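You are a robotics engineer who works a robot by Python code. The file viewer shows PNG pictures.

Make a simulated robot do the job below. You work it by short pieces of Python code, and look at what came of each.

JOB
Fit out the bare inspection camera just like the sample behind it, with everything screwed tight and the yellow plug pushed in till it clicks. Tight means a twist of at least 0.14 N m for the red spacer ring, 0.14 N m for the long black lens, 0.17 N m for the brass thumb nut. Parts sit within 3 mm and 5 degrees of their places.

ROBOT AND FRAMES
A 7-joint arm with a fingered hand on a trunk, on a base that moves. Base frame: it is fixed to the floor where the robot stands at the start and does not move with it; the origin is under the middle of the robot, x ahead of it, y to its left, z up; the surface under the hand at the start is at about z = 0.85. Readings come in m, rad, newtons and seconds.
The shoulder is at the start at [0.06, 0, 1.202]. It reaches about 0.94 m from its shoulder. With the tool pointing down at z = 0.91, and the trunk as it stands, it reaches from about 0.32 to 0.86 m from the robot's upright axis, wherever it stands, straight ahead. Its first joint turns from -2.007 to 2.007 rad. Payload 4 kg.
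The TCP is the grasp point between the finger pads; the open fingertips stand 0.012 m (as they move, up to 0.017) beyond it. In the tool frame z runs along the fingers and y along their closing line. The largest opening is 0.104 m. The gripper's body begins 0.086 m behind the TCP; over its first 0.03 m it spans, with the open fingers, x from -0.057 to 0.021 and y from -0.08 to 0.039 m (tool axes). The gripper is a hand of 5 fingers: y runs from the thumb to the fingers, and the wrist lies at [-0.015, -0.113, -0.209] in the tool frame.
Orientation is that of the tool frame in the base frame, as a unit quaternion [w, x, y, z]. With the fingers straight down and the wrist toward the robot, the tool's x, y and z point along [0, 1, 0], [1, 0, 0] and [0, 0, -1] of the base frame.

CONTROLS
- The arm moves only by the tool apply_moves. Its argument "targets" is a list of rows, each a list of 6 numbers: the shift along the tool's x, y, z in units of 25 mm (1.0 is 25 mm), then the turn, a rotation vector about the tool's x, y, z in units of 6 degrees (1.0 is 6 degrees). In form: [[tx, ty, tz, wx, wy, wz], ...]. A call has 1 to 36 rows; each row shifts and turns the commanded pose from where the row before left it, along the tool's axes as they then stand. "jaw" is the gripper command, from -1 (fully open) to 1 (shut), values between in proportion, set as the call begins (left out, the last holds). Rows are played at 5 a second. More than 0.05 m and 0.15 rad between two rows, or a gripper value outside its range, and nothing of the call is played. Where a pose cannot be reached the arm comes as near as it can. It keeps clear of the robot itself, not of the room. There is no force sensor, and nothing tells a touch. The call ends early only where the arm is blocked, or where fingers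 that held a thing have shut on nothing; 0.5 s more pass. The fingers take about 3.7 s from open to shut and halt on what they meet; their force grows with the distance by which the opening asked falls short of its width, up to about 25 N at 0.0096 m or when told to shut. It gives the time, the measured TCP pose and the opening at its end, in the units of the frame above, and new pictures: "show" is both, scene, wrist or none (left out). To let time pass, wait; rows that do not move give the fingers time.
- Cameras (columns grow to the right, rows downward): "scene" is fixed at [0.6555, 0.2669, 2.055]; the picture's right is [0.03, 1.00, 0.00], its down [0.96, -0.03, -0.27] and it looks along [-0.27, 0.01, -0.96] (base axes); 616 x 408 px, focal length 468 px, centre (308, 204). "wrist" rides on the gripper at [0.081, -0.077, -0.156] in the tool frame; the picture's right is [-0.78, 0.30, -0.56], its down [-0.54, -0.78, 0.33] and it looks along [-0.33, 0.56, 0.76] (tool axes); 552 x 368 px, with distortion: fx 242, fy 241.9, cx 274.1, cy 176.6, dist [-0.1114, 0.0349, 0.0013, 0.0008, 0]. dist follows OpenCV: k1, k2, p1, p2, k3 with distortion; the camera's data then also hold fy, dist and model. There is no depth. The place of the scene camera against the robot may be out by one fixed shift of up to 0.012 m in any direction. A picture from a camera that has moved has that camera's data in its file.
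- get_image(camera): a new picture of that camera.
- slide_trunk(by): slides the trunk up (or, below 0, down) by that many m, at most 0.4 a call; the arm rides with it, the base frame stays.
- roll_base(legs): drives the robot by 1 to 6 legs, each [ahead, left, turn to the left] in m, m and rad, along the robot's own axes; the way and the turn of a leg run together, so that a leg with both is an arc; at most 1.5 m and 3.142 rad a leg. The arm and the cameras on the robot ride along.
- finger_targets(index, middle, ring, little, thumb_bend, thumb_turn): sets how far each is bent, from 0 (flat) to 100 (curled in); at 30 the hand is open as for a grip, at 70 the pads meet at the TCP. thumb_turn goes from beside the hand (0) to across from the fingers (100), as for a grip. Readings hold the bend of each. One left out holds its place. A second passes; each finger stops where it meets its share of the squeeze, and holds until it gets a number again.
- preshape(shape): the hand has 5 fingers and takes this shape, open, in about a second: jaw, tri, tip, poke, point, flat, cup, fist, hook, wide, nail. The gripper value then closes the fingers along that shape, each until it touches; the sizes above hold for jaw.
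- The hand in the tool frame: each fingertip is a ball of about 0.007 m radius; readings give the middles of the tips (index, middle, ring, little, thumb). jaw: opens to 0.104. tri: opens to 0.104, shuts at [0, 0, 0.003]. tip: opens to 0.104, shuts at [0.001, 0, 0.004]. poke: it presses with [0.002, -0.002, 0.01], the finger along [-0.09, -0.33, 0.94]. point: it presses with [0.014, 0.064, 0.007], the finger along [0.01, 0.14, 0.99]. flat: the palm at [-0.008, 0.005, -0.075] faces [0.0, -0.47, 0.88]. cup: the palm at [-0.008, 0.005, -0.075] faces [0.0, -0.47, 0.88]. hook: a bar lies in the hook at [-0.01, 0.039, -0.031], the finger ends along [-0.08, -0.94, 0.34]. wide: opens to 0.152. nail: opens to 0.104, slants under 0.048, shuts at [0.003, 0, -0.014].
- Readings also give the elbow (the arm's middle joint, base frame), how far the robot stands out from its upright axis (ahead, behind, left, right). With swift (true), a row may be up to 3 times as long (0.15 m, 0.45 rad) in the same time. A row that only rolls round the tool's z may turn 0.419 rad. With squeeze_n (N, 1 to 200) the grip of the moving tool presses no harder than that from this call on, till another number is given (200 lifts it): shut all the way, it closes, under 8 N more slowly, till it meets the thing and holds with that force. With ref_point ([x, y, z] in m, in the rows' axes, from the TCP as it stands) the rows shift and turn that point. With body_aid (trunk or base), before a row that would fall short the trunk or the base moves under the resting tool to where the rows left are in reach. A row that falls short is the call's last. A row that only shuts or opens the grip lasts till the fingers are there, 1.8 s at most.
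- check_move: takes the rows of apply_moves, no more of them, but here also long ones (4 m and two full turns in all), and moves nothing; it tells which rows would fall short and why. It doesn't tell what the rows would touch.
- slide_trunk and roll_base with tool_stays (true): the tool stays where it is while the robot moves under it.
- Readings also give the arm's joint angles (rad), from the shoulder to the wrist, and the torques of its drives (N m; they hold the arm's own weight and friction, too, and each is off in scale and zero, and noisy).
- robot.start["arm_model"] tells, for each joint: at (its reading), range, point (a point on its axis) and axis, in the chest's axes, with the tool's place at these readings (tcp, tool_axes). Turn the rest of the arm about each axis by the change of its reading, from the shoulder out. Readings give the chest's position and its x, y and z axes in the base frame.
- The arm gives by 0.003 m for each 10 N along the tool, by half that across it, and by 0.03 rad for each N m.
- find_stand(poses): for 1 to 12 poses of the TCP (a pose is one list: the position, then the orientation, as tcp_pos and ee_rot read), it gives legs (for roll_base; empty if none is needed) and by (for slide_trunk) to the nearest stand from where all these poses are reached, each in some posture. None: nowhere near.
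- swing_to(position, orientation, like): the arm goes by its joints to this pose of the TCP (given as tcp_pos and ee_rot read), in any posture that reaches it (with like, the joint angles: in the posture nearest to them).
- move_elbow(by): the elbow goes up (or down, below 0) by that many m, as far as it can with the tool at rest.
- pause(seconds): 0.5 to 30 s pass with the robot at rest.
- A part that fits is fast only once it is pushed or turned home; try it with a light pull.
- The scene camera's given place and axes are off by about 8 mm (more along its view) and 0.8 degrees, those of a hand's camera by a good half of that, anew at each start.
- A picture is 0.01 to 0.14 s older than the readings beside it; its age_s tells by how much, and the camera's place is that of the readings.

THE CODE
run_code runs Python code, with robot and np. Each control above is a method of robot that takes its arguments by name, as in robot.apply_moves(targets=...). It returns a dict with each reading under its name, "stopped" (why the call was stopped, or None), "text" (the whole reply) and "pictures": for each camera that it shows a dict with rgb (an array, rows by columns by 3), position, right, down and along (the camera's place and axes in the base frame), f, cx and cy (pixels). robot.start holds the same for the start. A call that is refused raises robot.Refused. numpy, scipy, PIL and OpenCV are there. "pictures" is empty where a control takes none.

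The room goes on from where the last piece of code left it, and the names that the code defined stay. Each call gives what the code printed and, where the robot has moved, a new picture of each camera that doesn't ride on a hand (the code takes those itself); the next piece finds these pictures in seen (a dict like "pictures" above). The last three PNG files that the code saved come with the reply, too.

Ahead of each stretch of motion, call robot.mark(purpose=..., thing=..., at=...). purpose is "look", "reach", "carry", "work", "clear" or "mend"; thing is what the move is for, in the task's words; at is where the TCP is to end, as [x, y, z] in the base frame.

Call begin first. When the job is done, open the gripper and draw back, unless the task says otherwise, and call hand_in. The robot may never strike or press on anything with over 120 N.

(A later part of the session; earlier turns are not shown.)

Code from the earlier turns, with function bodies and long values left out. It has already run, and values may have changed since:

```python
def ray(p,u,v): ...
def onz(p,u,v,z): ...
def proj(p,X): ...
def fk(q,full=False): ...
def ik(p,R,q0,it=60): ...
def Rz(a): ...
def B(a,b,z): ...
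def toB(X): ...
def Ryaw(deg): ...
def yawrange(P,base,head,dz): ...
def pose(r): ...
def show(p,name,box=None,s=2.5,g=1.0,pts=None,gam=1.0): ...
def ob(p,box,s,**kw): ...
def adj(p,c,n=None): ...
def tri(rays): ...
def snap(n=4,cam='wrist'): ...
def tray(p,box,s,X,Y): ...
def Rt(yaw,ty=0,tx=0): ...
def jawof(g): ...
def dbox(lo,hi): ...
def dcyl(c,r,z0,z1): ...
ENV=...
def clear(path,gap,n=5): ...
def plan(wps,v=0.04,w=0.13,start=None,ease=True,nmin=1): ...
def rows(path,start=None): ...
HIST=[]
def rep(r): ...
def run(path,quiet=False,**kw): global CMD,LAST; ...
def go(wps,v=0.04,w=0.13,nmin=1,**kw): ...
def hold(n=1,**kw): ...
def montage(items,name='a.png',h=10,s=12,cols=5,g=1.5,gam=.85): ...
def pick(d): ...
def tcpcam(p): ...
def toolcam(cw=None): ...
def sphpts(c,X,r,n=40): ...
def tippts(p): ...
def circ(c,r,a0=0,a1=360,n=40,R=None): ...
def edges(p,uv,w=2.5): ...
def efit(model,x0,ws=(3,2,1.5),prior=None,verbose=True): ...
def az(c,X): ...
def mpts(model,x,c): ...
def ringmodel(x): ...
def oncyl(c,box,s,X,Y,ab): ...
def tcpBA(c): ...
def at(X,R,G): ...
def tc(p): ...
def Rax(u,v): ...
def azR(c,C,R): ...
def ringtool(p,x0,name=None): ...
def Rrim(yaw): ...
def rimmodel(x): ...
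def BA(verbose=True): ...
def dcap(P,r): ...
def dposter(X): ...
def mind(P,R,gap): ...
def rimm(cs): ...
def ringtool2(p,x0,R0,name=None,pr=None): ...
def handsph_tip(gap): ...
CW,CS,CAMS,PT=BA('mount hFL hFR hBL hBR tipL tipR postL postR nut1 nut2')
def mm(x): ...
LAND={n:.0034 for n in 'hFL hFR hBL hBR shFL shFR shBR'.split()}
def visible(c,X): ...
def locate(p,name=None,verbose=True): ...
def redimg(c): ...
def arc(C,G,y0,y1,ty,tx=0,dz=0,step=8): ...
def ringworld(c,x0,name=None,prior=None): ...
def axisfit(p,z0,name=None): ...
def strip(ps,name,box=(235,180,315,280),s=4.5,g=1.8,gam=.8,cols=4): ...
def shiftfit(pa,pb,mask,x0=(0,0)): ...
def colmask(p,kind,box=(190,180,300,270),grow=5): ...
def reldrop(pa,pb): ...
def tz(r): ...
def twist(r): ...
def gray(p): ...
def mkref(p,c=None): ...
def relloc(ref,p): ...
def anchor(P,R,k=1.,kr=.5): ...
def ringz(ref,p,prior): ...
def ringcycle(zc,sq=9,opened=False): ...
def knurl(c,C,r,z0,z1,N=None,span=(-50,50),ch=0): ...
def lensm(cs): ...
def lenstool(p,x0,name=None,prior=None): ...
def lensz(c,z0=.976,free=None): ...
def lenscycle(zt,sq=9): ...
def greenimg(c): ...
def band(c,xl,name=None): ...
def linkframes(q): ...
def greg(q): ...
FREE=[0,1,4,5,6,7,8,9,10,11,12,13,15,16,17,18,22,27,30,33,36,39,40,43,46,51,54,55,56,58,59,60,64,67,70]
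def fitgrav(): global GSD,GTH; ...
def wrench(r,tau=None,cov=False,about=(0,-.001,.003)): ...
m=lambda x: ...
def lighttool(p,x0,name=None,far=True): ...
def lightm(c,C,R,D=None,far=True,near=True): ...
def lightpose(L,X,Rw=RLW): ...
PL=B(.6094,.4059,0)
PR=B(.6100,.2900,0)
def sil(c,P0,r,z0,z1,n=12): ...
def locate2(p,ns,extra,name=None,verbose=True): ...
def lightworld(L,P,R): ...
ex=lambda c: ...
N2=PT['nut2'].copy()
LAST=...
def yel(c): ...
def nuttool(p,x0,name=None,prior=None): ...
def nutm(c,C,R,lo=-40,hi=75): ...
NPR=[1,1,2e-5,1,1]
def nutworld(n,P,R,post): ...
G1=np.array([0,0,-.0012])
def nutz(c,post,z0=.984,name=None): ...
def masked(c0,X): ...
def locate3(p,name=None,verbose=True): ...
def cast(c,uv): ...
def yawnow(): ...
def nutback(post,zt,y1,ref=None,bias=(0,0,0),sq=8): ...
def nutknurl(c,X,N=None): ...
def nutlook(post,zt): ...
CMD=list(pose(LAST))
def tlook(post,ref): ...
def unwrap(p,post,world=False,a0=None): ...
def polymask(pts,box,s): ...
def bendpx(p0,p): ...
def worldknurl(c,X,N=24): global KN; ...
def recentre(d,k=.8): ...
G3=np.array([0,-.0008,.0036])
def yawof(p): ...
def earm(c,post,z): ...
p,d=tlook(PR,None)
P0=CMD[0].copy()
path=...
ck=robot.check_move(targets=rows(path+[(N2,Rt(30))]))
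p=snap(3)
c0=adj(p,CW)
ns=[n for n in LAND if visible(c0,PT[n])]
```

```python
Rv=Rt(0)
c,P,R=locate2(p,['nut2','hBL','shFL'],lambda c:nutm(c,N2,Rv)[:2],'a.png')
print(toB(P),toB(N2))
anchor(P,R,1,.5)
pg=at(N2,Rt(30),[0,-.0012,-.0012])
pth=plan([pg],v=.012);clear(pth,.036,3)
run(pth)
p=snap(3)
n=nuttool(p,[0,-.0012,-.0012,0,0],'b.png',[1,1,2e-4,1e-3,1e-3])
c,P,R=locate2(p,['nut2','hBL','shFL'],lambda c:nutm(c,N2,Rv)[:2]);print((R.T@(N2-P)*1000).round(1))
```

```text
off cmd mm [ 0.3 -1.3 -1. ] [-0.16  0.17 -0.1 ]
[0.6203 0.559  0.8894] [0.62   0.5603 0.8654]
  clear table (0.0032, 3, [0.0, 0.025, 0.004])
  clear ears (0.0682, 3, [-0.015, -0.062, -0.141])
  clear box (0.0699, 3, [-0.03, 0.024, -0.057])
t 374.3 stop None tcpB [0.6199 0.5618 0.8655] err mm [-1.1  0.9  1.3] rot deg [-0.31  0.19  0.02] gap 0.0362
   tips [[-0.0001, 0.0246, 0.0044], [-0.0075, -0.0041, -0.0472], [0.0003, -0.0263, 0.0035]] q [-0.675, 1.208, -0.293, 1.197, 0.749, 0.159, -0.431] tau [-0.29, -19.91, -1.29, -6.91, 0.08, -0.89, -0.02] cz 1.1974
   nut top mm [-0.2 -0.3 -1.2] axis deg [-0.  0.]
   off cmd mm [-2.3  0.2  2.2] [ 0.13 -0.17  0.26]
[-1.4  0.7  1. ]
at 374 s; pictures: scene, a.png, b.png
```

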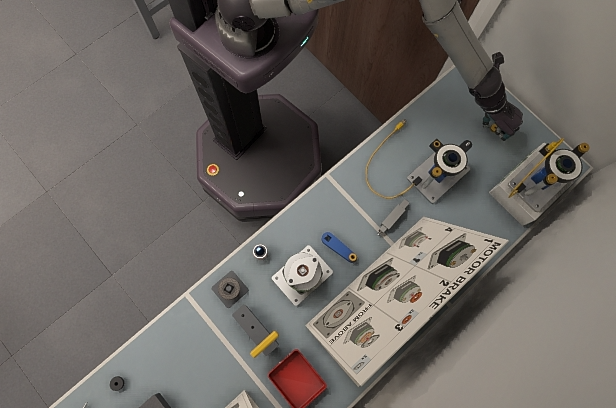

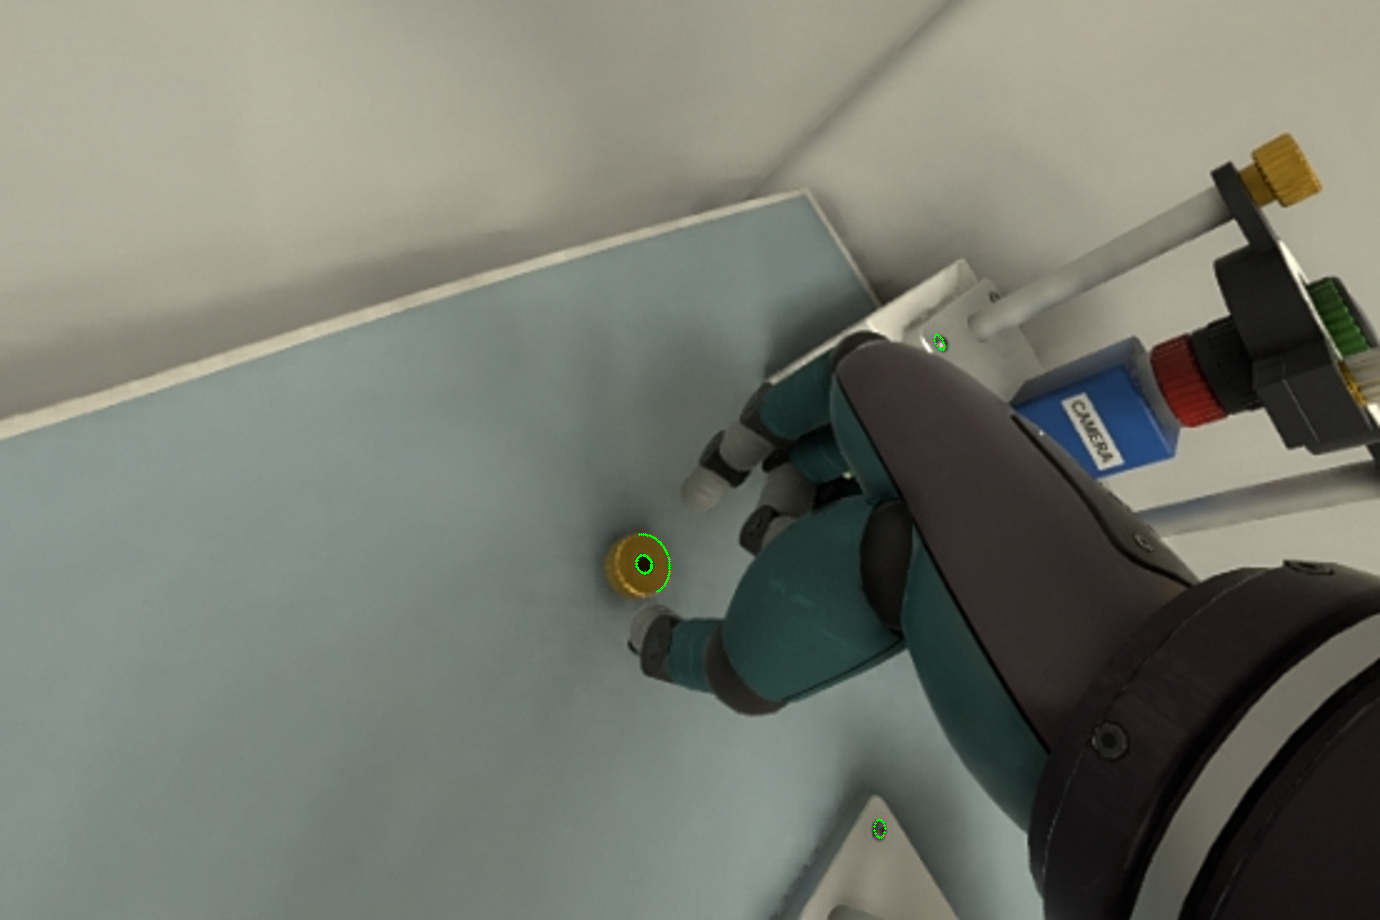

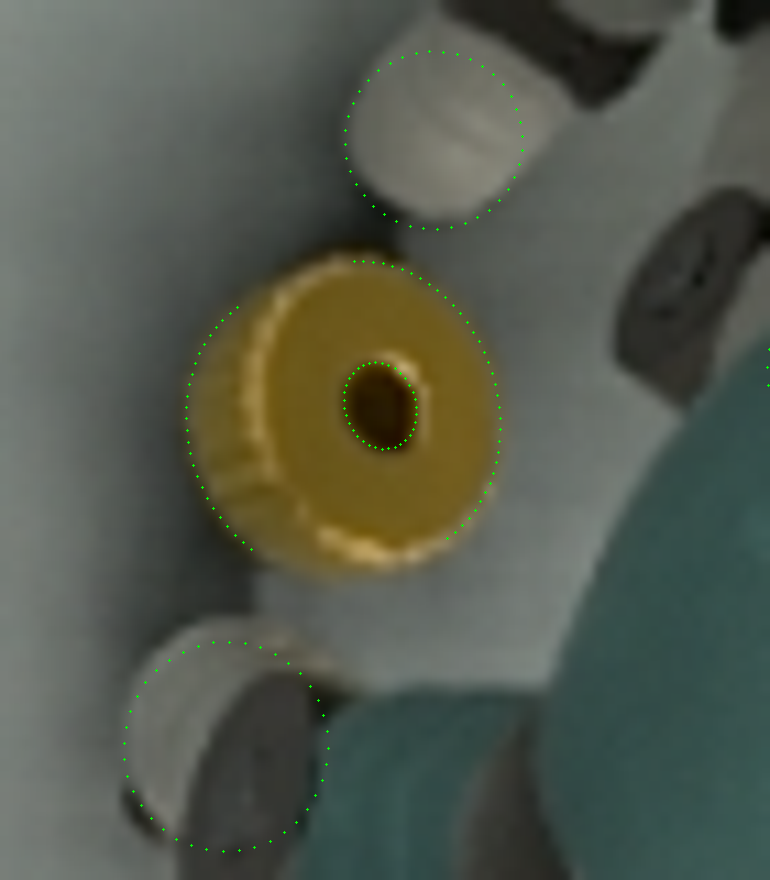

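```python
for i,(P_,R_,r) in enumerate(HIST):
    X=toB(np.array(r['tcp_pos']))
    if abs(X[0]-.499)<.01 and abs(X[1]-.52)<.01: print(i,toB(P_).round(4),X.round(4),r['finger_gap'],r['fingertips'][0],r['fingertips'][4])
for z in (-.002,0,.002):
    n=nuttool(p,[0,0,z,0,0],None,[1,1,1,1e-3,1e-3])
c,P,R=locate2(p,['nut2','hBL','shFL'],lambda c:nutm(c,N2,Rv),'a.png');print((R.T@(N2-P)*1000).round(1))
```

```text
91 [0.4992 0.5202 0.9349] [0.4989 0.5185 0.9361] 0.1029 [0.0095, 0.0546, 0.0046] [0.0009, -0.0589, 0.0024]
92 [0.4992 0.5202 0.8899] [0.4986 0.519  0.8911] 0.0355 [-0.0003, 0.0251, 0.0039] [-0.0006, -0.0256, 0.0031]
93 [0.5002 0.5208 0.8637] [0.5017 0.5212 0.8625] 0.0355 [-0.0003, 0.0251, 0.0039] [-0.0006, -0.0256, 0.0031]
94 [0.4997 0.5205 0.8637] [0.502  0.5225 0.8632] 0.0169 [0.0013, 0.0142, 0.0039] [0.0, -0.0175, 0.0035]
95 [0.4997 0.5205 0.8777] [0.501  0.5219 0.8772] 0.0153 [0.0002, 0.0144, 0.0041] [0.0, -0.0175, 0.0035]
   nut top mm [-0.9  0.4  0.3] axis deg [-0.  0.]
   nut top mm [-0.9  0.4  0.3] axis deg [-0.  0.]
   nut top mm [-0.9  0.4  0.2] axis deg [-0.  0.]
   off cmd mm [-2.2  0.2  2.1] [ 0.11 -0.18  0.25]
[-1.3  0.6  0.9]
at 374 s; pictures: a.png
```

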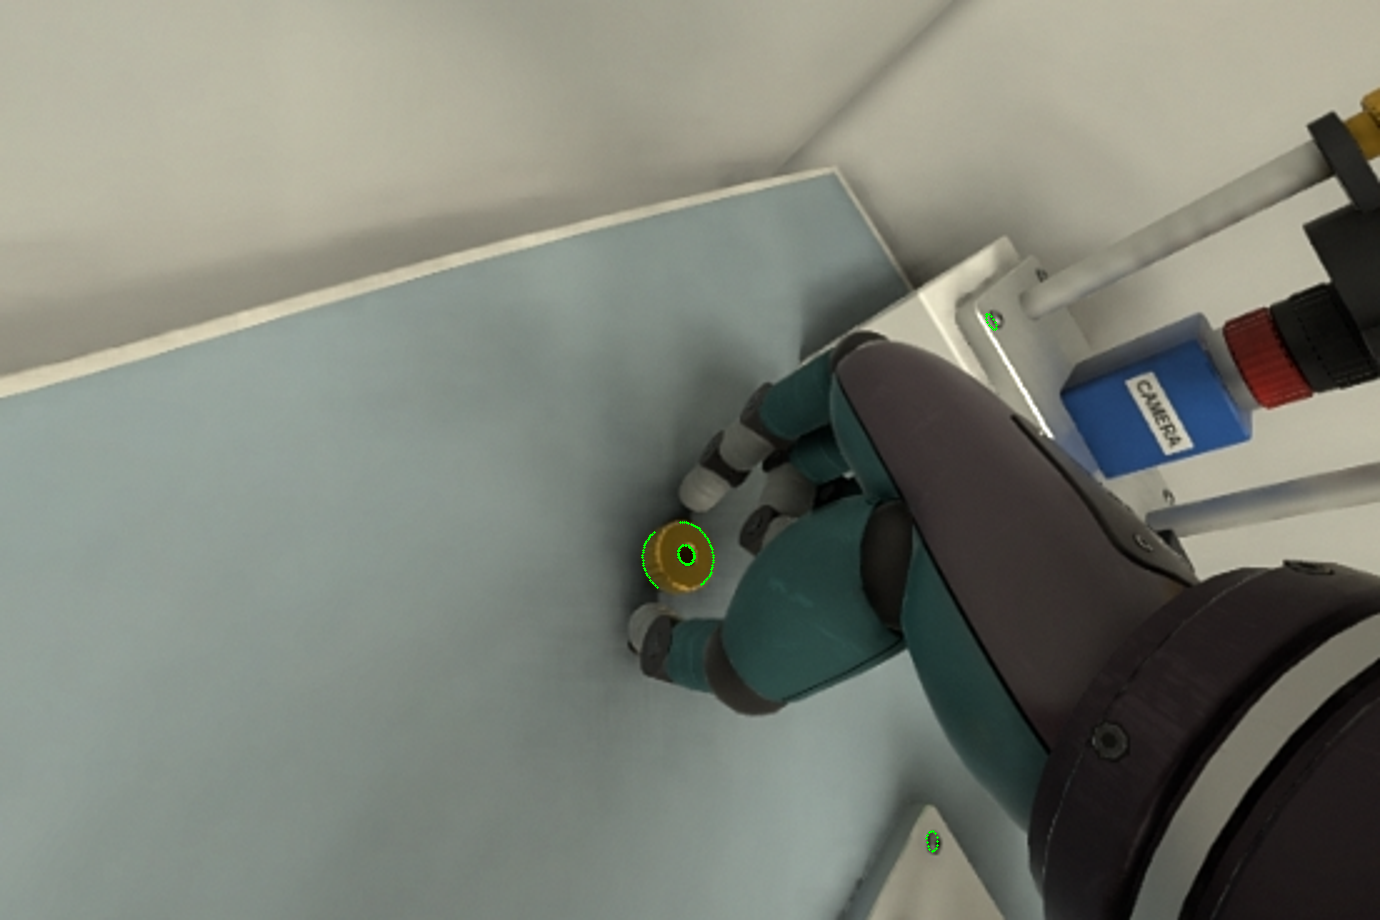

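```python
pg2=(CMD[0]+CMD[1]@np.array([-.0008,.0012,.0018]),CMD[1])
run([pg2]*7,jaw=1,squeeze_n=3);print(wrench(LAST))
CMD[0]=pg[0].copy()
p=snap(3);n=nuttool(p,[0,-.0012,-.0012,0,0],'a.png',[1,1,1,1e-3,1e-3])
if 0.012<LAST['finger_gap']<0.02:
    robot.mark(purpose='carry',thing='brass thumb nut',at=[float(v) for v in PL+[0,0,.985]])
    go([(CMD[0]+[0,0,.014],CMD[1])],v=.008)
    p=snap(3);n=nuttool(p,n,'b.png',NPR)
```

```text
t 375.9 stop None tcpB [0.6202 0.5619 0.863 ] err mm [-2.2  1.1  0.6] rot deg [-0.31  0.19  0.02] gap 0.0174
   tips [[0.0005, 0.0143, 0.0047], [-0.0079, -0.0035, -0.052], [-0.0001, -0.0185, 0.0034]] q [-0.674, 1.213, -0.293, 1.19, 0.749, 0.161, -0.431] tau [-1.08, -19.85, -1.8, -6.78, 0.09, -0.69, 0.08] cz 1.1974
[ 0.2    0.4    0.5    0.066 -0.002  0.052]
   nut top mm [-0.5 -0.  -0.5] axis deg [-0.  0.]
t 377.0 stop None tcpB [0.6228 0.5612 0.8759] err mm [ 1.8  0.3 -2.3] rot deg [-0.31  0.19  0.02] gap 0.0167
   tips [[0.0005, 0.0143, 0.0047], [-0.0079, -0.0035, -0.052], [-0.0001, -0.0185, 0.0034]] q [-0.682, 1.183, -0.309, 1.204, 0.744, 0.18, -0.421] tau [-0.97, -21.02, -1.9, -6.33, 0.03, -0.77, 0.06] cz 1.1974
   nut top mm [-0.7 -0.7 -0.5] axis deg [-3.8  0.9]
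at 377 s; pictures: scene, a.png, b.png
```

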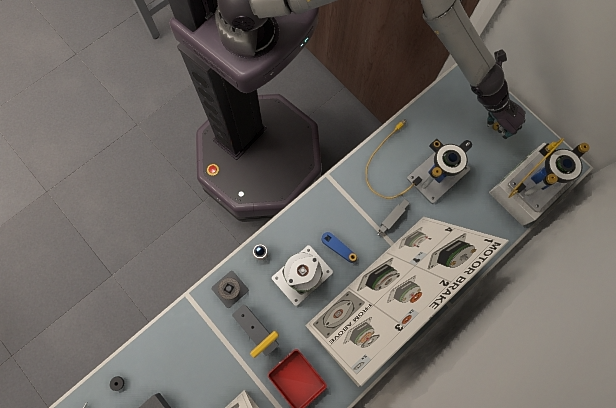

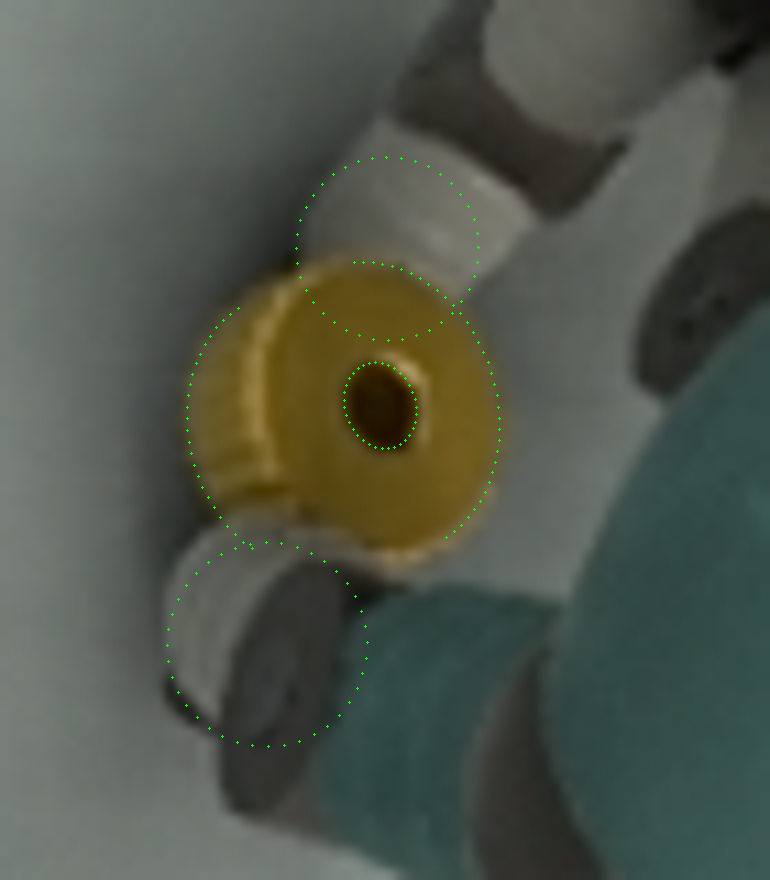

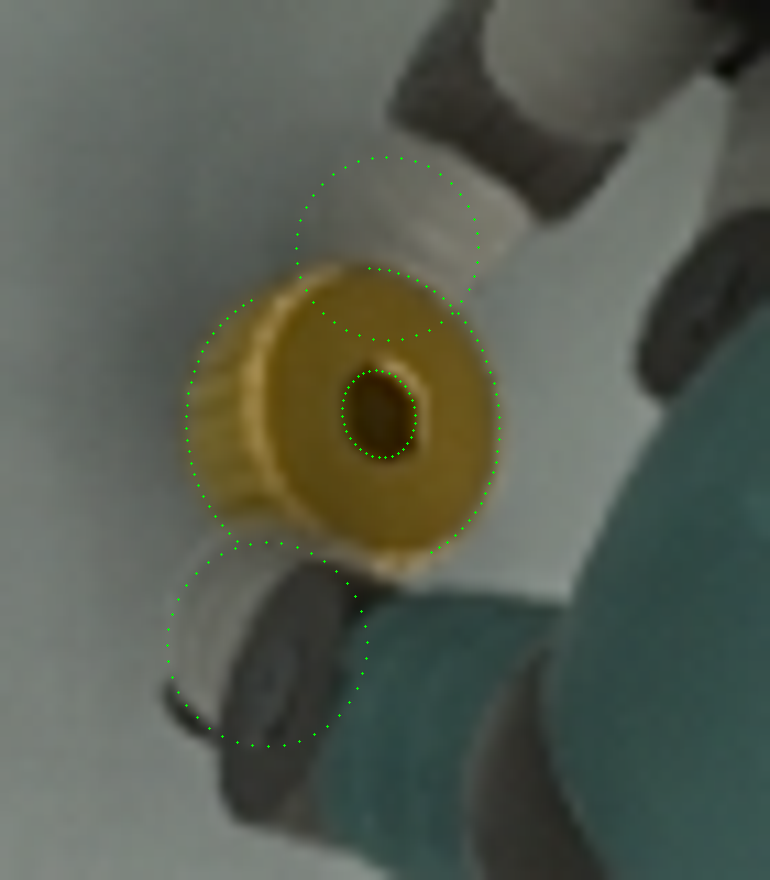

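```python
LAND.pop('nut2',None)
def yawof(R): return np.degrees(np.arctan2(*toB(R[:,1])[[1,0]]))
for i in range(95,len(HIST)-4):
    P_,R_,r=HIST[i];print(i,toB(P_).round(4),round(yawof(R_)),round(np.degrees(np.arccos(-R_[2,2])),1),r['finger_gap'],wrench(r)[[2,5]],r['clock'])
def chk(path):
    r=robot.check_move(targets=rows(path));print(r['text'][:600])
for y0 in (150,140,130):
    pth=plan([at(B(.619,.55,.94),Rt(45),G1),at(B(.614,.49,1.012),Rt(95),G1),at(PL+[0,0,1.012],Rt(y0),G1)],v=.035,w=.14)
    print(y0,len(pth));chk(pth+[at(PL+[0,0,.984],Rt(y0),G1)]+arc(PL+[0,0,.984],G1,y0,-130,0,step=20))
clear(pth,.016)
clear(arc(PL+[0,0,.9826],G1,150,-130,0,step=10),.034)
```

```text
95 [0.4997 0.5205 0.8777] 30 0.0 0.0153 [-1.8    0.003] 243.1
96 [0.6096 0.2899 1.0111] 150 0.0 0.0149 [0.6   0.053] 248.1
97 [0.6097 0.2899 0.9941] 150 0.0 0.012 [-0.1   -0.028] 249.5
98 [0.6097 0.2899 0.9896] 150 0.0 0.0142 [-0.5   -0.074] 250.6
99 [0.6097 0.2899 0.9866] 150 0.0 0.0142 [-0.5    0.054] 251.5
100 [0.6097 0.2899 0.9841] 150 0.0 0.0143 [1.2   0.043] 252.4
101 [0.6097 0.2899 0.9816] 150 0.0 0.0146 [4.1   0.061] 253.2
102 [0.61   0.29   0.9826] 26 0.0 0.0153 [-2.2    0.045] 256.1
103 [0.61   0.29   0.9826] -130 0.0 0.0141 [-3.2    0.104] 259.4
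104 [0.61   0.29   0.9838] -130 0.0 0.0339 [-0.    -0.013] 261.1
105 [0.61   0.29   0.9838] 10 0.0 0.0333 [-0.6   -0.082] 263.4
106 [0.61   0.29   0.9838] 150 0.0 0.0331 [0.5   0.082] 266.5
107 [0.61   0.29   0.9838] 150 0.0 0.0187 [-0.7    0.034] 267.7
108 [0.61   0.29   0.9838] -130 0.0 0.018 [-2.6    0.126] 273.0
109 [0.61   0.29   0.9831] 150 0.0 0.0347 [ 0.3   -0.052] 278.3
110 [0.61   0.29   0.9831] 150 0.0 0.0167 [-0.2    0.081] 279.5
111 [0.61   0.29   0.9831] -130 0.0 0.0151 [-1.7   -0.013] 285.4
112 [0.61   0.29   0.9824] 150 0.0 0.0356 [-0.2    0.062] 291.2
113 [0.61   0.29   0.9824] 150 0.0 0.0178 [ 0.3   -0.036] 292.4
114 [0.61   0.29   0.9824] -47 0.0 0.0168 [-2.4    0.074] 296.3
115 [0.61   0.29   0.9824] -85 0.0 0.0165 [-2.6    0.118] 297.5
116 [0.61   0.29   0.9824] -130 0.0 0.0163 [-3.7    0.006] 299.4
117 [0.61   0.29   0.9818] 90 0.0 0.0338 [1.2   0.074] 305.1
118 [0.61   0.29   0.9818] 90 0.0 0.0166 [0.7   0.007] 306.2
119 [0.61   0.29   0.9818] 50 0.0 0.0154 [-0.9    0.107] 307.8
120 [0.61   0.29   0.9818] 10 0.0 0.0154 [-0.8    0.086] 309.5
121 [0.61   0.29   0.9818] -30 0.0 0.0147 [-3.2    0.089] 311.3
code103:4: RuntimeWarning: invalid value encountered in arccos
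  P_,R_,r=HIST[i];print(i,toB(P_).round(4),round(yawof(R_)),round(np.degrees(np.arccos(-R_[2,2])),1),r['finger_gap'],wrench(r)[[2,5]],r['clock'])
122 [0.61   0.29   0.9818] -80 nan 0.0147 [-2.4    0.093] 313.0
123 [0.61   0.29   0.9818] -130 0.0 0.0146 [-3.     0.086] 314.6
124 [0.61   0.29   0.9811] 100 nan 0.0351 [ 0.3   -0.027] 319.5
125 [0.61   0.29   0.9811] 100 nan 0.021 [0.7   0.046] 320.7
126 [0.6107 0.2904 0.9811] 30 0.0 0.0169 [-1.5    0.063] 323.3
127 [0.6108 0.2899 0.9811] -10 0.0 0.0158 [-1.3    0.005] 325.2
128 [0.6105 0.2894 0.9811] -50 0.0 0.0063 [-3.1    0.121] 327.0
129 [0.61   0.2892 0.9811] -90 0.0 0.0 [-2.9    0.029] 328.5
130 [0.6218 0.3061 1.0026] -69 1.8 0.0 [-0.8   -0.021] 330.7
131 [0.6104 0.2921 0.9827] 10 35.0 0.0326 [1.    0.004] 334.4
132 [0.6104 0.292  0.9813] 10 35.0 0.0326 [ 0.1 -0.1] 335.4
133 [0.6104 0.292  0.9813] 10 35.0 0.014 [0.6   0.083] 337.1
134 [0.6106 0.292  0.9813] 4 35.0 0.0137 [-0.7    0.134] 338.3
135 [0.6108 0.2919 0.9813] -2 35.0 0.0138 [0.3   0.121] 339.4
136 [0.611  0.2918 0.9813] -8 35.0 0.0138 [-0.9    0.142] 340.6
137 [0.6118 0.2916 0.9809] -22 35.0 0.0137 [0.7   0.174] 342.1
138 [0.6121 0.2912 0.9809] -35 35.0 0.0137 [1.   0.14] 343.4
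139 [0.6123 0.2906 0.9809] -48 35.0 0.0138 [0.8   0.106] 344.7
140 [0.6083 0.2915 0.9809] 70 35.0 0.0314 [ 0.8   -0.029] 349.5
141 [0.6083 0.2915 0.9809] 70 35.0 0.0137 [-0.3    0.006] 350.9
142 [0.609  0.292  0.9809] 48 35.0 0.0149 [-0.9    0.053] 352.3
143 [0.6099 0.2922 0.9809] 25 35.0 0.0148 [-0.9    0.161] 353.6
144 [0.6107 0.2921 0.9809] 2 35.0 0.0143 [-1.7    0.163] 355.0
145 [0.6115 0.2917 0.9809] -20 35.0 0.0149 [-1.8    0.229] 356.2
146 [0.6115 0.2917 0.9809] -20 35.0 0.0353 [-0.3   -0.024] 357.7
147 [0.6112 0.2919 0.9809] -12 35.0 0.0351 [-0.3   -0.083] 358.6
148 [0.6112 0.2919 0.9809] -12 35.0 0.0143 [-0.5  -0.04] 361.0
149 [0.6114 0.2917 0.9809] -18 35.0 0.0142 [-1.3    0.073] 361.9
150 [0.6116 0.2916 0.9809] -24 35.0 0.0136 [0.2   0.052] 362.9
151 [0.6117 0.2914 0.9809] -30 35.0 0.0136 [-1.4    0.197] 363.8
152 [0.6119 0.2912 0.9809] -36 35.0 0.0135 [-0.7    0.138] 364.8
153 [0.612  0.291  0.9809] -42 35.0 0.0135 [-1.7    0.284] 365.7
154 [0.6121 0.2908 0.9809] -48 35.0 0.0135 [0.1   0.252] 366.6
155 [0.6122 0.2905 0.9809] -55 35.0 0.0134 [1.3   0.053] 367.7
156 [0.6122 0.2905 0.9809] -55 35.0 0.0373 [-0.6    0.015] 369.2
150 16
every row is in reach
fingertips at the last pose, as now bent (base frame): [[0.211, 0.689, 0.978], [0.202, 0.708, 1.034], [0.185, 0.71, 1.042], [0.174, 0.711, 1.048], [0.21, 0.721, 0.979]]
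140 15
every row is in reach
fingertips at the last pose, as now bent (base frame): [[0.212, 0.689, 0.978], [0.203, 0.708, 1.034], [0.186, 0.71, 1.042], [0.174, 0.711, 1.048], [0.211, 0.721, 0.979]]
130 14
every row is in reach
fingertips at the last pose, as now bent (base frame): [[0.212, 0.689, 0.978], [0.203, 0.708, 1.034], [0.186, 0.71, 1.042], [0.174, 0.711, 1.048], [0.211, 0.721, 0.979]]
  clear studL (0.0243, 12, [0.0, -0.015, 0.004])
  clear ears (0.0318, 12, [0.0, -0.015, 0.004])
  clear light (0.0325, 13, [0.0, -0.015, 0.004])
  clear lens (0.0365, 13, [0.0, -0.015, 0.004])
  clear table (0.0371, 0, [0.0, 0.015, 0.004])
  clear light (0.0024, 2, [0.0, -0.024, 0.004])
  clear ears (0.0024, 3, [0.0, -0.024, 0.004])
  clear lens (0.0065, 24, [0.001, 0.029, -0.003])
  clear studL (0.013, 14, [0.0, 0.024, 0.004])
  clear postL (0.0161, 13, [0.0, 0.024, 0.004])
at 377 s; pictures: scene
```

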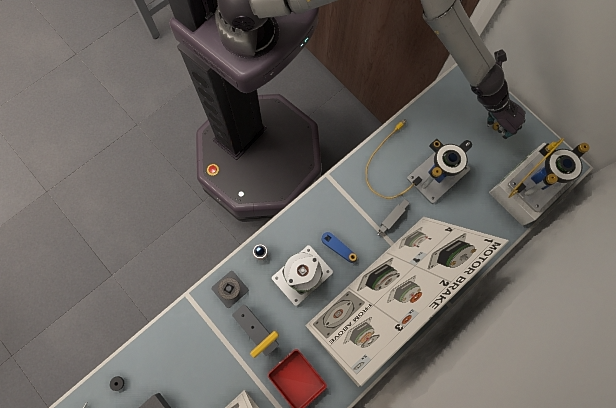

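```python
clear(arc(PL+[0,0,.9826],G1,150,-130,0,step=10),.034,20)
pth=plan([at(B(.619,.55,.94),Rt(45),G1),at(B(.614,.49,1.012),Rt(95),G1),at(PL+[0,0,1.012],Rt(150),G1)],v=.035,w=.14)
print();clear(pth,.016,20)
run(pth)
p=snap(3);n=nuttool(p,n,'b.png',NPR)
c,P,R=locate3(p,'a.png');nutworld(n,P,R,PL)
```

```text
clear light (0.0024, 2, [0.0, -0.024, 0.004])
  clear ears (0.0024, 3, [0.0, -0.024, 0.004])
  clear lens (0.0065, 24, [0.001, 0.029, -0.003])
  clear studL (0.013, 14, [0.0, 0.024, 0.004])
  clear postL (0.0161, 13, [0.0, 0.024, 0.004])
  clear scable (0.0187, 26, [0.081, -0.08, -0.162])
  clear sock (0.025, 28, [0.002, 0.033, -0.007])
  clear ssock (0.0392, 24, [0.081, -0.08, -0.162])
  clear nutR (0.0594, 17, [-0.044, 0.017, -0.036])
  clear body (0.0609, 24, [0.0, 0.024, 0.004])
  clear studR (0.0699, 17, [-0.044, 0.017, -0.036])
  clear postR (0.0729, 24, [0.003, 0.035, -0.012])
  clear samp (0.0766, 27, [0.081, -0.08, -0.162])
  clear box (0.1092, 14, [0.002, 0.033, -0.007])
  clear plate (0.1114, 0, [0.0, 0.024, 0.004])
  clear table (0.1204, 0, [0.0, 0.024, 0.004])
  clear gland (0.129, 6, [0.0, -0.024, 0.004])
  clear poster (0.133, 1, [-0.015, -0.113, -0.209])
  clear wall (0.1452, 24, [-0.015, -0.113, -0.209])
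  clear brake (0.3705, 1, [0.081, -0.08, -0.162])

  clear studL (0.0251, 14, [0.0, -0.015, 0.004])
  clear ears (0.0318, 13, [0.0, -0.015, 0.004])
  clear light (0.0336, 15, [0.0, -0.015, 0.004])
  clear table (0.0379, 0, [0.0, 0.015, 0.004])
  clear postL (0.0391, 14, [0.0, -0.015, 0.004])
  clear lens (0.0398, 15, [0.0, -0.015, 0.004])
  clear ssock (0.0598, 4, [-0.047, 0.014, -0.08])
  clear scable (0.0638, 14, [-0.015, -0.062, -0.141])
  clear sock (0.0639, 15, [0.0, 0.015, 0.004])
  clear box (0.0717, 0, [-0.029, 0.025, -0.026])
  clear samp (0.0832, 3, [-0.047, 0.014, -0.08])
  clear body (0.0935, 15, [0.0, -0.015, 0.004])
  clear nutR (0.094, 15, [0.0, -0.015, 0.004])
  clear studR (0.1034, 15, [0.0, -0.015, 0.004])
  clear postR (0.1051, 15, [0.0, -0.015, 0.004])
  clear wall (0.1083, 0, [0.081, -0.08, -0.162])
  clear plate (0.1197, 0, [-0.04, -0.004, -0.041])
  clear poster (0.1542, 15, [-0.015, -0.113, -0.209])
  clear gland (0.164, 15, [0.0, -0.015, 0.004])
  clear brake (0.3885, 15, [0.081, -0.08, -0.162])
t 380.7 stop None tcpB [0.6109 0.4081 1.0096] err mm [ 1.5  2.2 -1.2] rot deg [ 0.    0.   -0.04] gap 0.0164
   tips [[0.0005, 0.0143, 0.0047], [-0.0078, -0.0046, -0.0532], [0.0012, -0.0182, 0.003]] q [-0.079, 1.26, 0.367, 0.583, 0.159, 1.723, -2.215] tau [-0.78, -21.45, 2.5, -7.57, 0.62, 0.68, 0.04] cz 1.1968
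   nut top mm [-0.3 -0.3 -0.5] axis deg [-1.1  0. ]
   off cmd mm [ 1.6 -0.7 -0.6] [0.02 0.11 0.25]
   nut top [   2.    -0.5 1010.7] bottom [  1.8  -0.4 996. ]
at 381 s; pictures: scene, b.png, a.png
```

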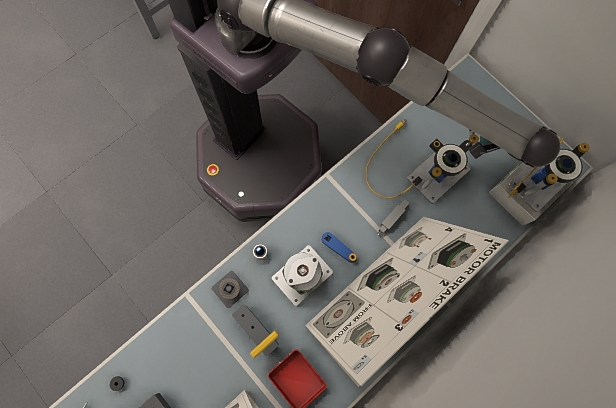

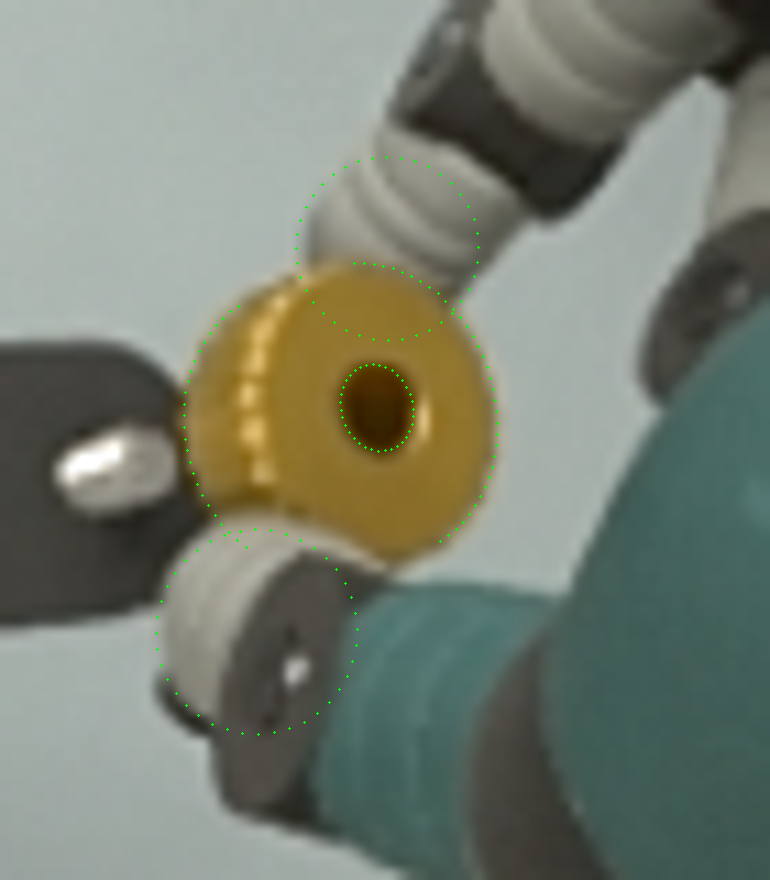

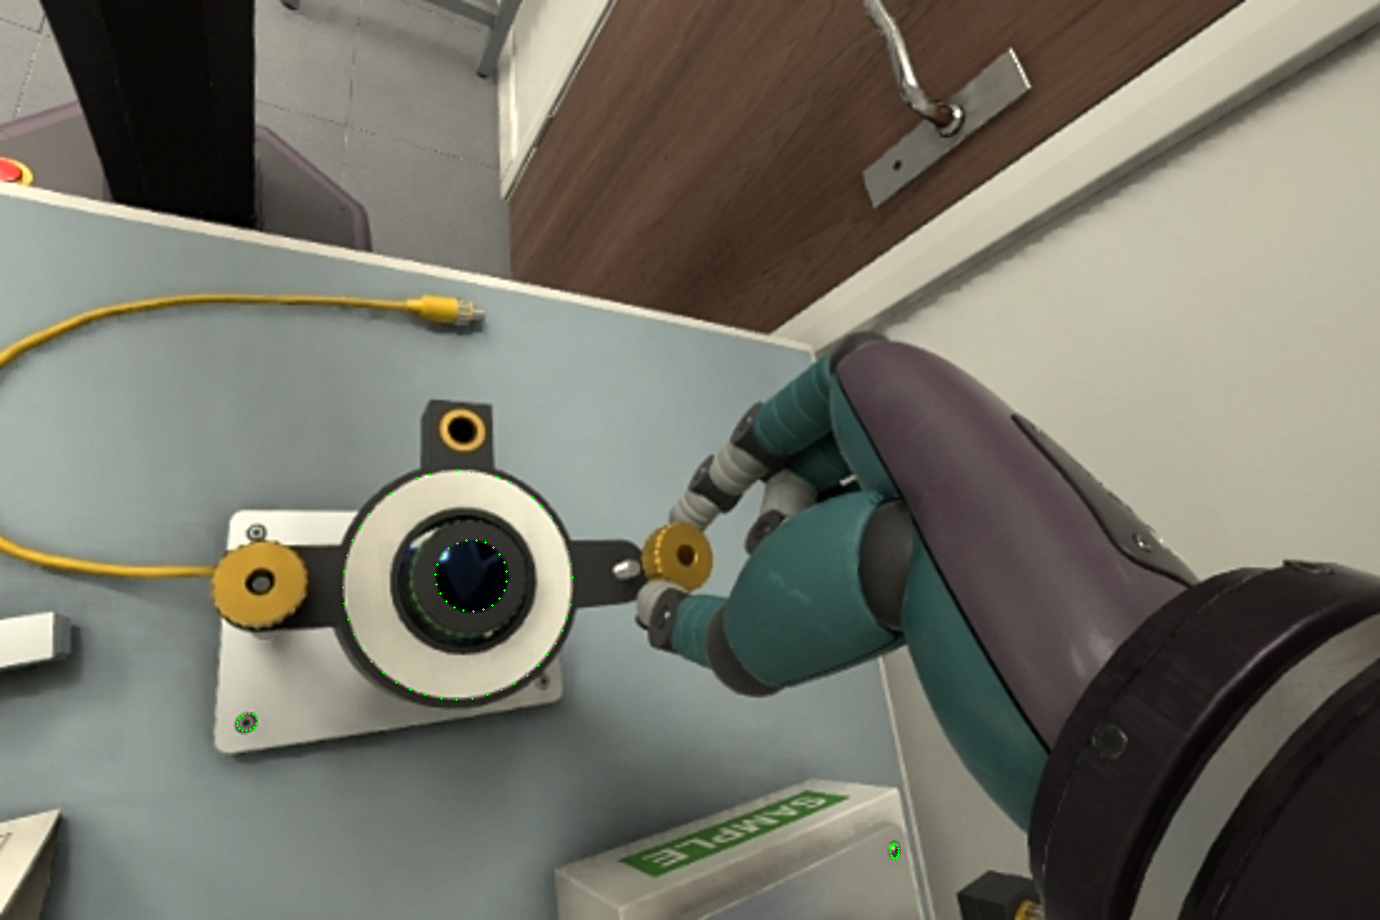

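```python
PV=[(p,c)]
anchor(P,R,1,.5)
Gn=n[:3].copy();Gn[:2]=(n[:3]+Rax(*n[3:])[:,2]*.0147)[:2]
go([at(PL+[0,0,.995],Rt(150),Gn)],v=.008)
p=snap(3);n=nuttool(p,n,'b.png',NPR)
c,P,R=locate3(p);nutworld(n,P,R,PL);PV.append((p,c));print(wrench(LAST))
```

```text
t 381.6 stop None tcpB [0.6093 0.4083 0.9943] err mm [ 0.1  2.7 -0.2] rot deg [-0.13  0.09 -0.13] gap 0.0164
   tips [[0.0005, 0.0143, 0.0047], [-0.0078, -0.0046, -0.0532], [0.0012, -0.0182, 0.003]] q [-0.08, 1.279, 0.365, 0.593, 0.155, 1.695, -2.224] tau [-0.2, -22.25, 2.71, -7.0, 0.71, 0.53, -0.03] cz 1.1968
   nut top mm [-0.3 -0.3 -0.5] axis deg [-1.5  0.4]
   off cmd mm [ 0.5  0.6 -0.3] [-0.    0.16  0.21]
   nut top [  0.8   0.5 994.7] bottom [  0.4   0.6 980. ]
[-0.3   -0.3   -0.5   -0.028 -0.008 -0.029]
at 382 s; pictures: scene, b.png
```

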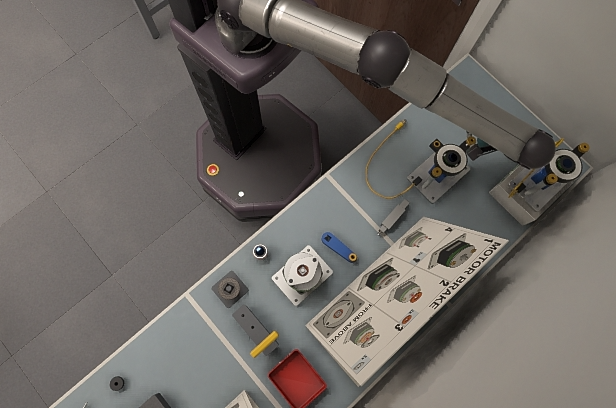

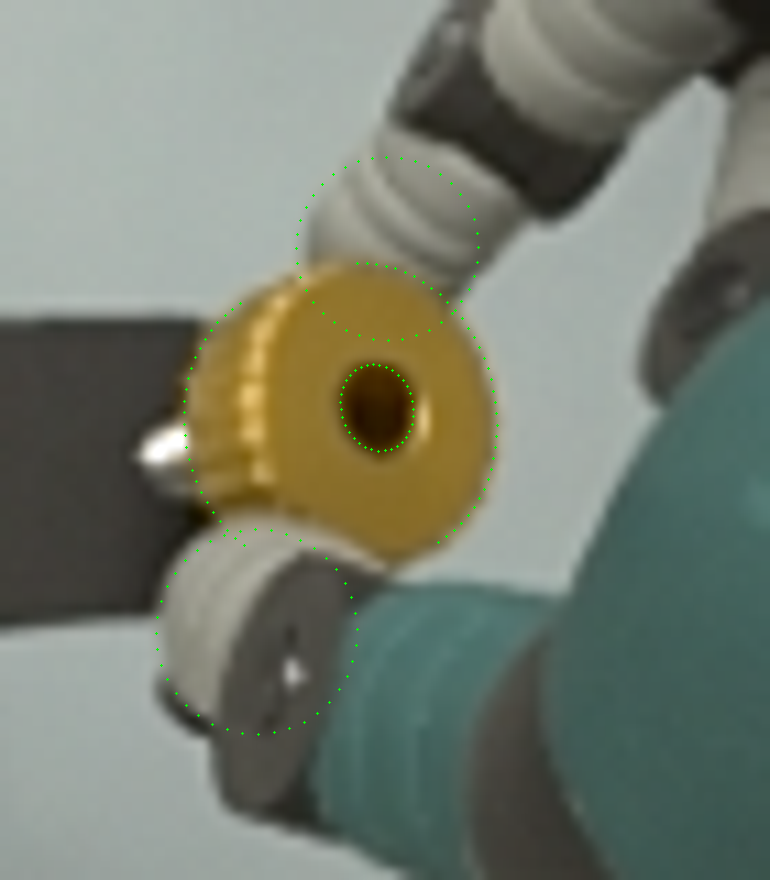

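```python
p_,c_=PV[0]
pts=np.vstack([proj(c_,circ(PL+[0,0,z],r,n=16)[0] if isinstance(circ(PL,.1),tuple) else circ(PL+[0,0,z],r,n=16)) for z,r in((.9775,.0018),(.968,.003))])
show(p_,'a.png',(225,200,285,250),12,1.3,pts=pts)
anchor(P,R,.8,.3)
go([at(PL+[0,0,.989],Rt(150),Gn)],v=.003)
p=snap(3);n=nuttool(p,n,'b.png',NPR)
c,P,R=locate3(p);nutworld(n,P,R,PL);PV.append((p,c));print(wrench(LAST))
```

```text
t 382.6 stop None tcpB [0.609  0.4074 0.9875] err mm [-0.2  1.8 -1. ] rot deg [-0.13  0.09 -0.13] gap 0.0164
   tips [[0.0005, 0.0143, 0.0047], [-0.0078, -0.0046, -0.0532], [0.0012, -0.0182, 0.003]] q [-0.077, 1.283, 0.365, 0.604, 0.154, 1.682, -2.229] tau [-0.18, -21.65, 2.57, -6.77, 0.68, 0.53, -0.04] cz 1.1968
   nut top mm [-0.4 -0.3 -0.5] axis deg [-2.5  1. ]
   off cmd mm [-0.4 -0.3  0.1] [-0.04  0.14  0.28]
   nut top [ -0.1  -0.4 989.1] bottom [ -0.8  -0.3 974.4]
[-0.2   -0.2    0.3   -0.058 -0.01  -0.034]
at 383 s; pictures: scene, a.png, b.png
```

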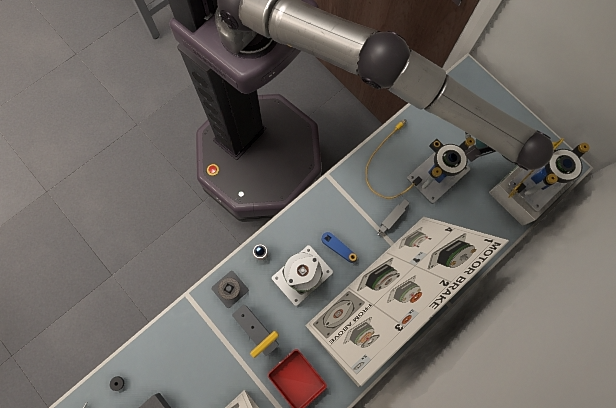

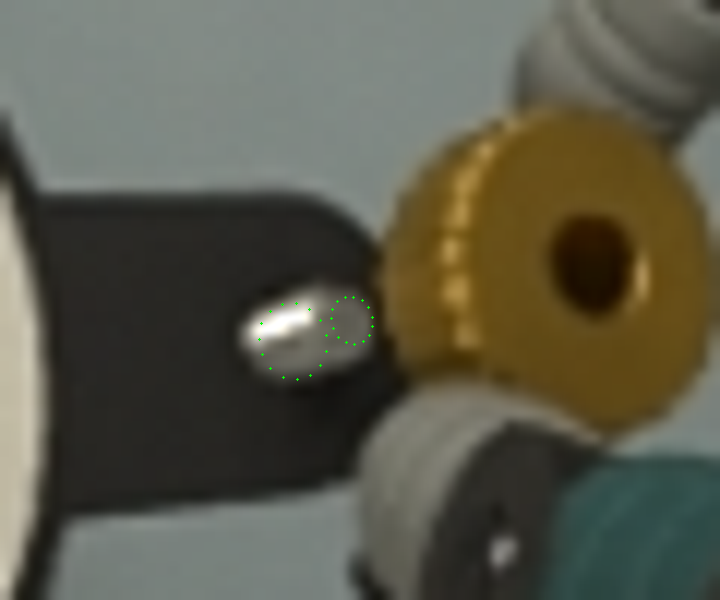

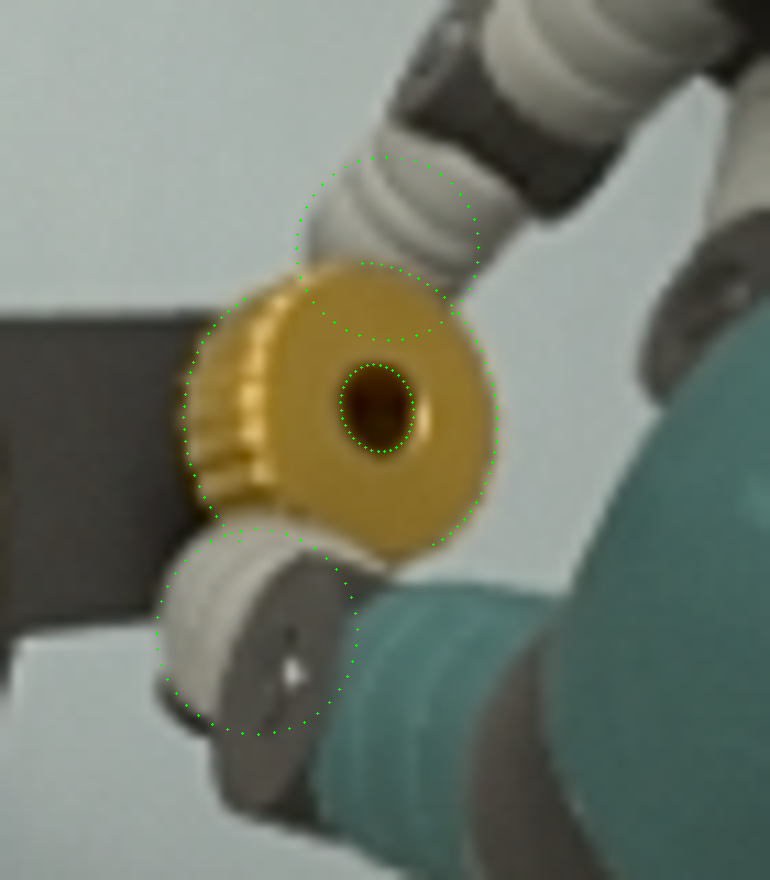

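```python
anchor(P,R,.7,0)
robot.mark(purpose='work',thing='brass thumb nut',at=[float(v) for v in PL+[0,0,.982]])
go([at(PL+[0,0,.9835],Rt(150),[0,0,-.0005])],v=.003,squeeze_n=5)
p=snap(3);n=nuttool(p,n,None,NPR);c,P,R=locate3(p);nutworld(n,P,R,PL);X=nutz(c,PL,.9858,'a.png');w_=wrench(LAST);print(w_);PV.append((p,c))
if abs(X[2]-.9858)<.001 and w_[2]>0.7:
    run(arc(PL+[0,0,.9842],G1,150,26,0,step=13));p,w_=nutlook(PL,.9855);show(p,'b.png',(240,185,310,265),11,1.6,gam=.8,pts=tippts(p))
```

```text
t 383.5 stop None tcpB [0.6102 0.4064 0.9849] err mm [0.8 0.5 1.9] rot deg [-0.13  0.09 -0.13] gap 0.0153
   tips [[0.0005, 0.0143, 0.0047], [-0.008, -0.0027, -0.0558], [0.0022, -0.0172, 0.0026]] q [-0.079, 1.292, 0.365, 0.599, 0.152, 1.679, -2.231] tau [-0.18, -20.12, 2.19, -6.27, 0.39, 0.4, -0.01] cz 1.1969
   nut top mm [-0.1  0.5 -0.5] axis deg [-1.3  0.7]
   off cmd mm [-0.1  0.   1.6] [0.08 0.15 0.21]
   nut top [ -0.4   0.4 985.2] bottom [ -0.8   0.4 970.5]
   nut side mm -0.35 z 0.98588 in tool [ 0.2  0.2 -1.3]
[ 0.2   -0.2    2.7   -0.024 -0.005 -0.   ]
t 386.3 stop None tcpB [0.6111 0.4071 0.9843] err mm [1.7 1.2 1.3] rot deg [-0.39  0.13 -0.07] gap 0.0159
   tips [[0.0008, 0.0148, 0.0052], [-0.008, -0.0027, -0.0558], [-0.0001, -0.0171, 0.0032]] q [-0.396, 0.759, -0.159, 1.648, 0.82, 0.138, -0.773] tau [-1.08, -14.63, 0.11, -5.54, 0.05, -0.11, 0.08] cz 1.197
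   nut side mm -0.32 z 0.98686 in tool [-0.1  0.5 -1.8]
26 [ 0.7   -1.1    2.2    0.044  0.001  0.06 ] twist 0.9 gap 0.0159 knurl in hand (np.float64(11.0), np.float64(5.0))
at 386 s; pictures: scene, a.png, b.png
```

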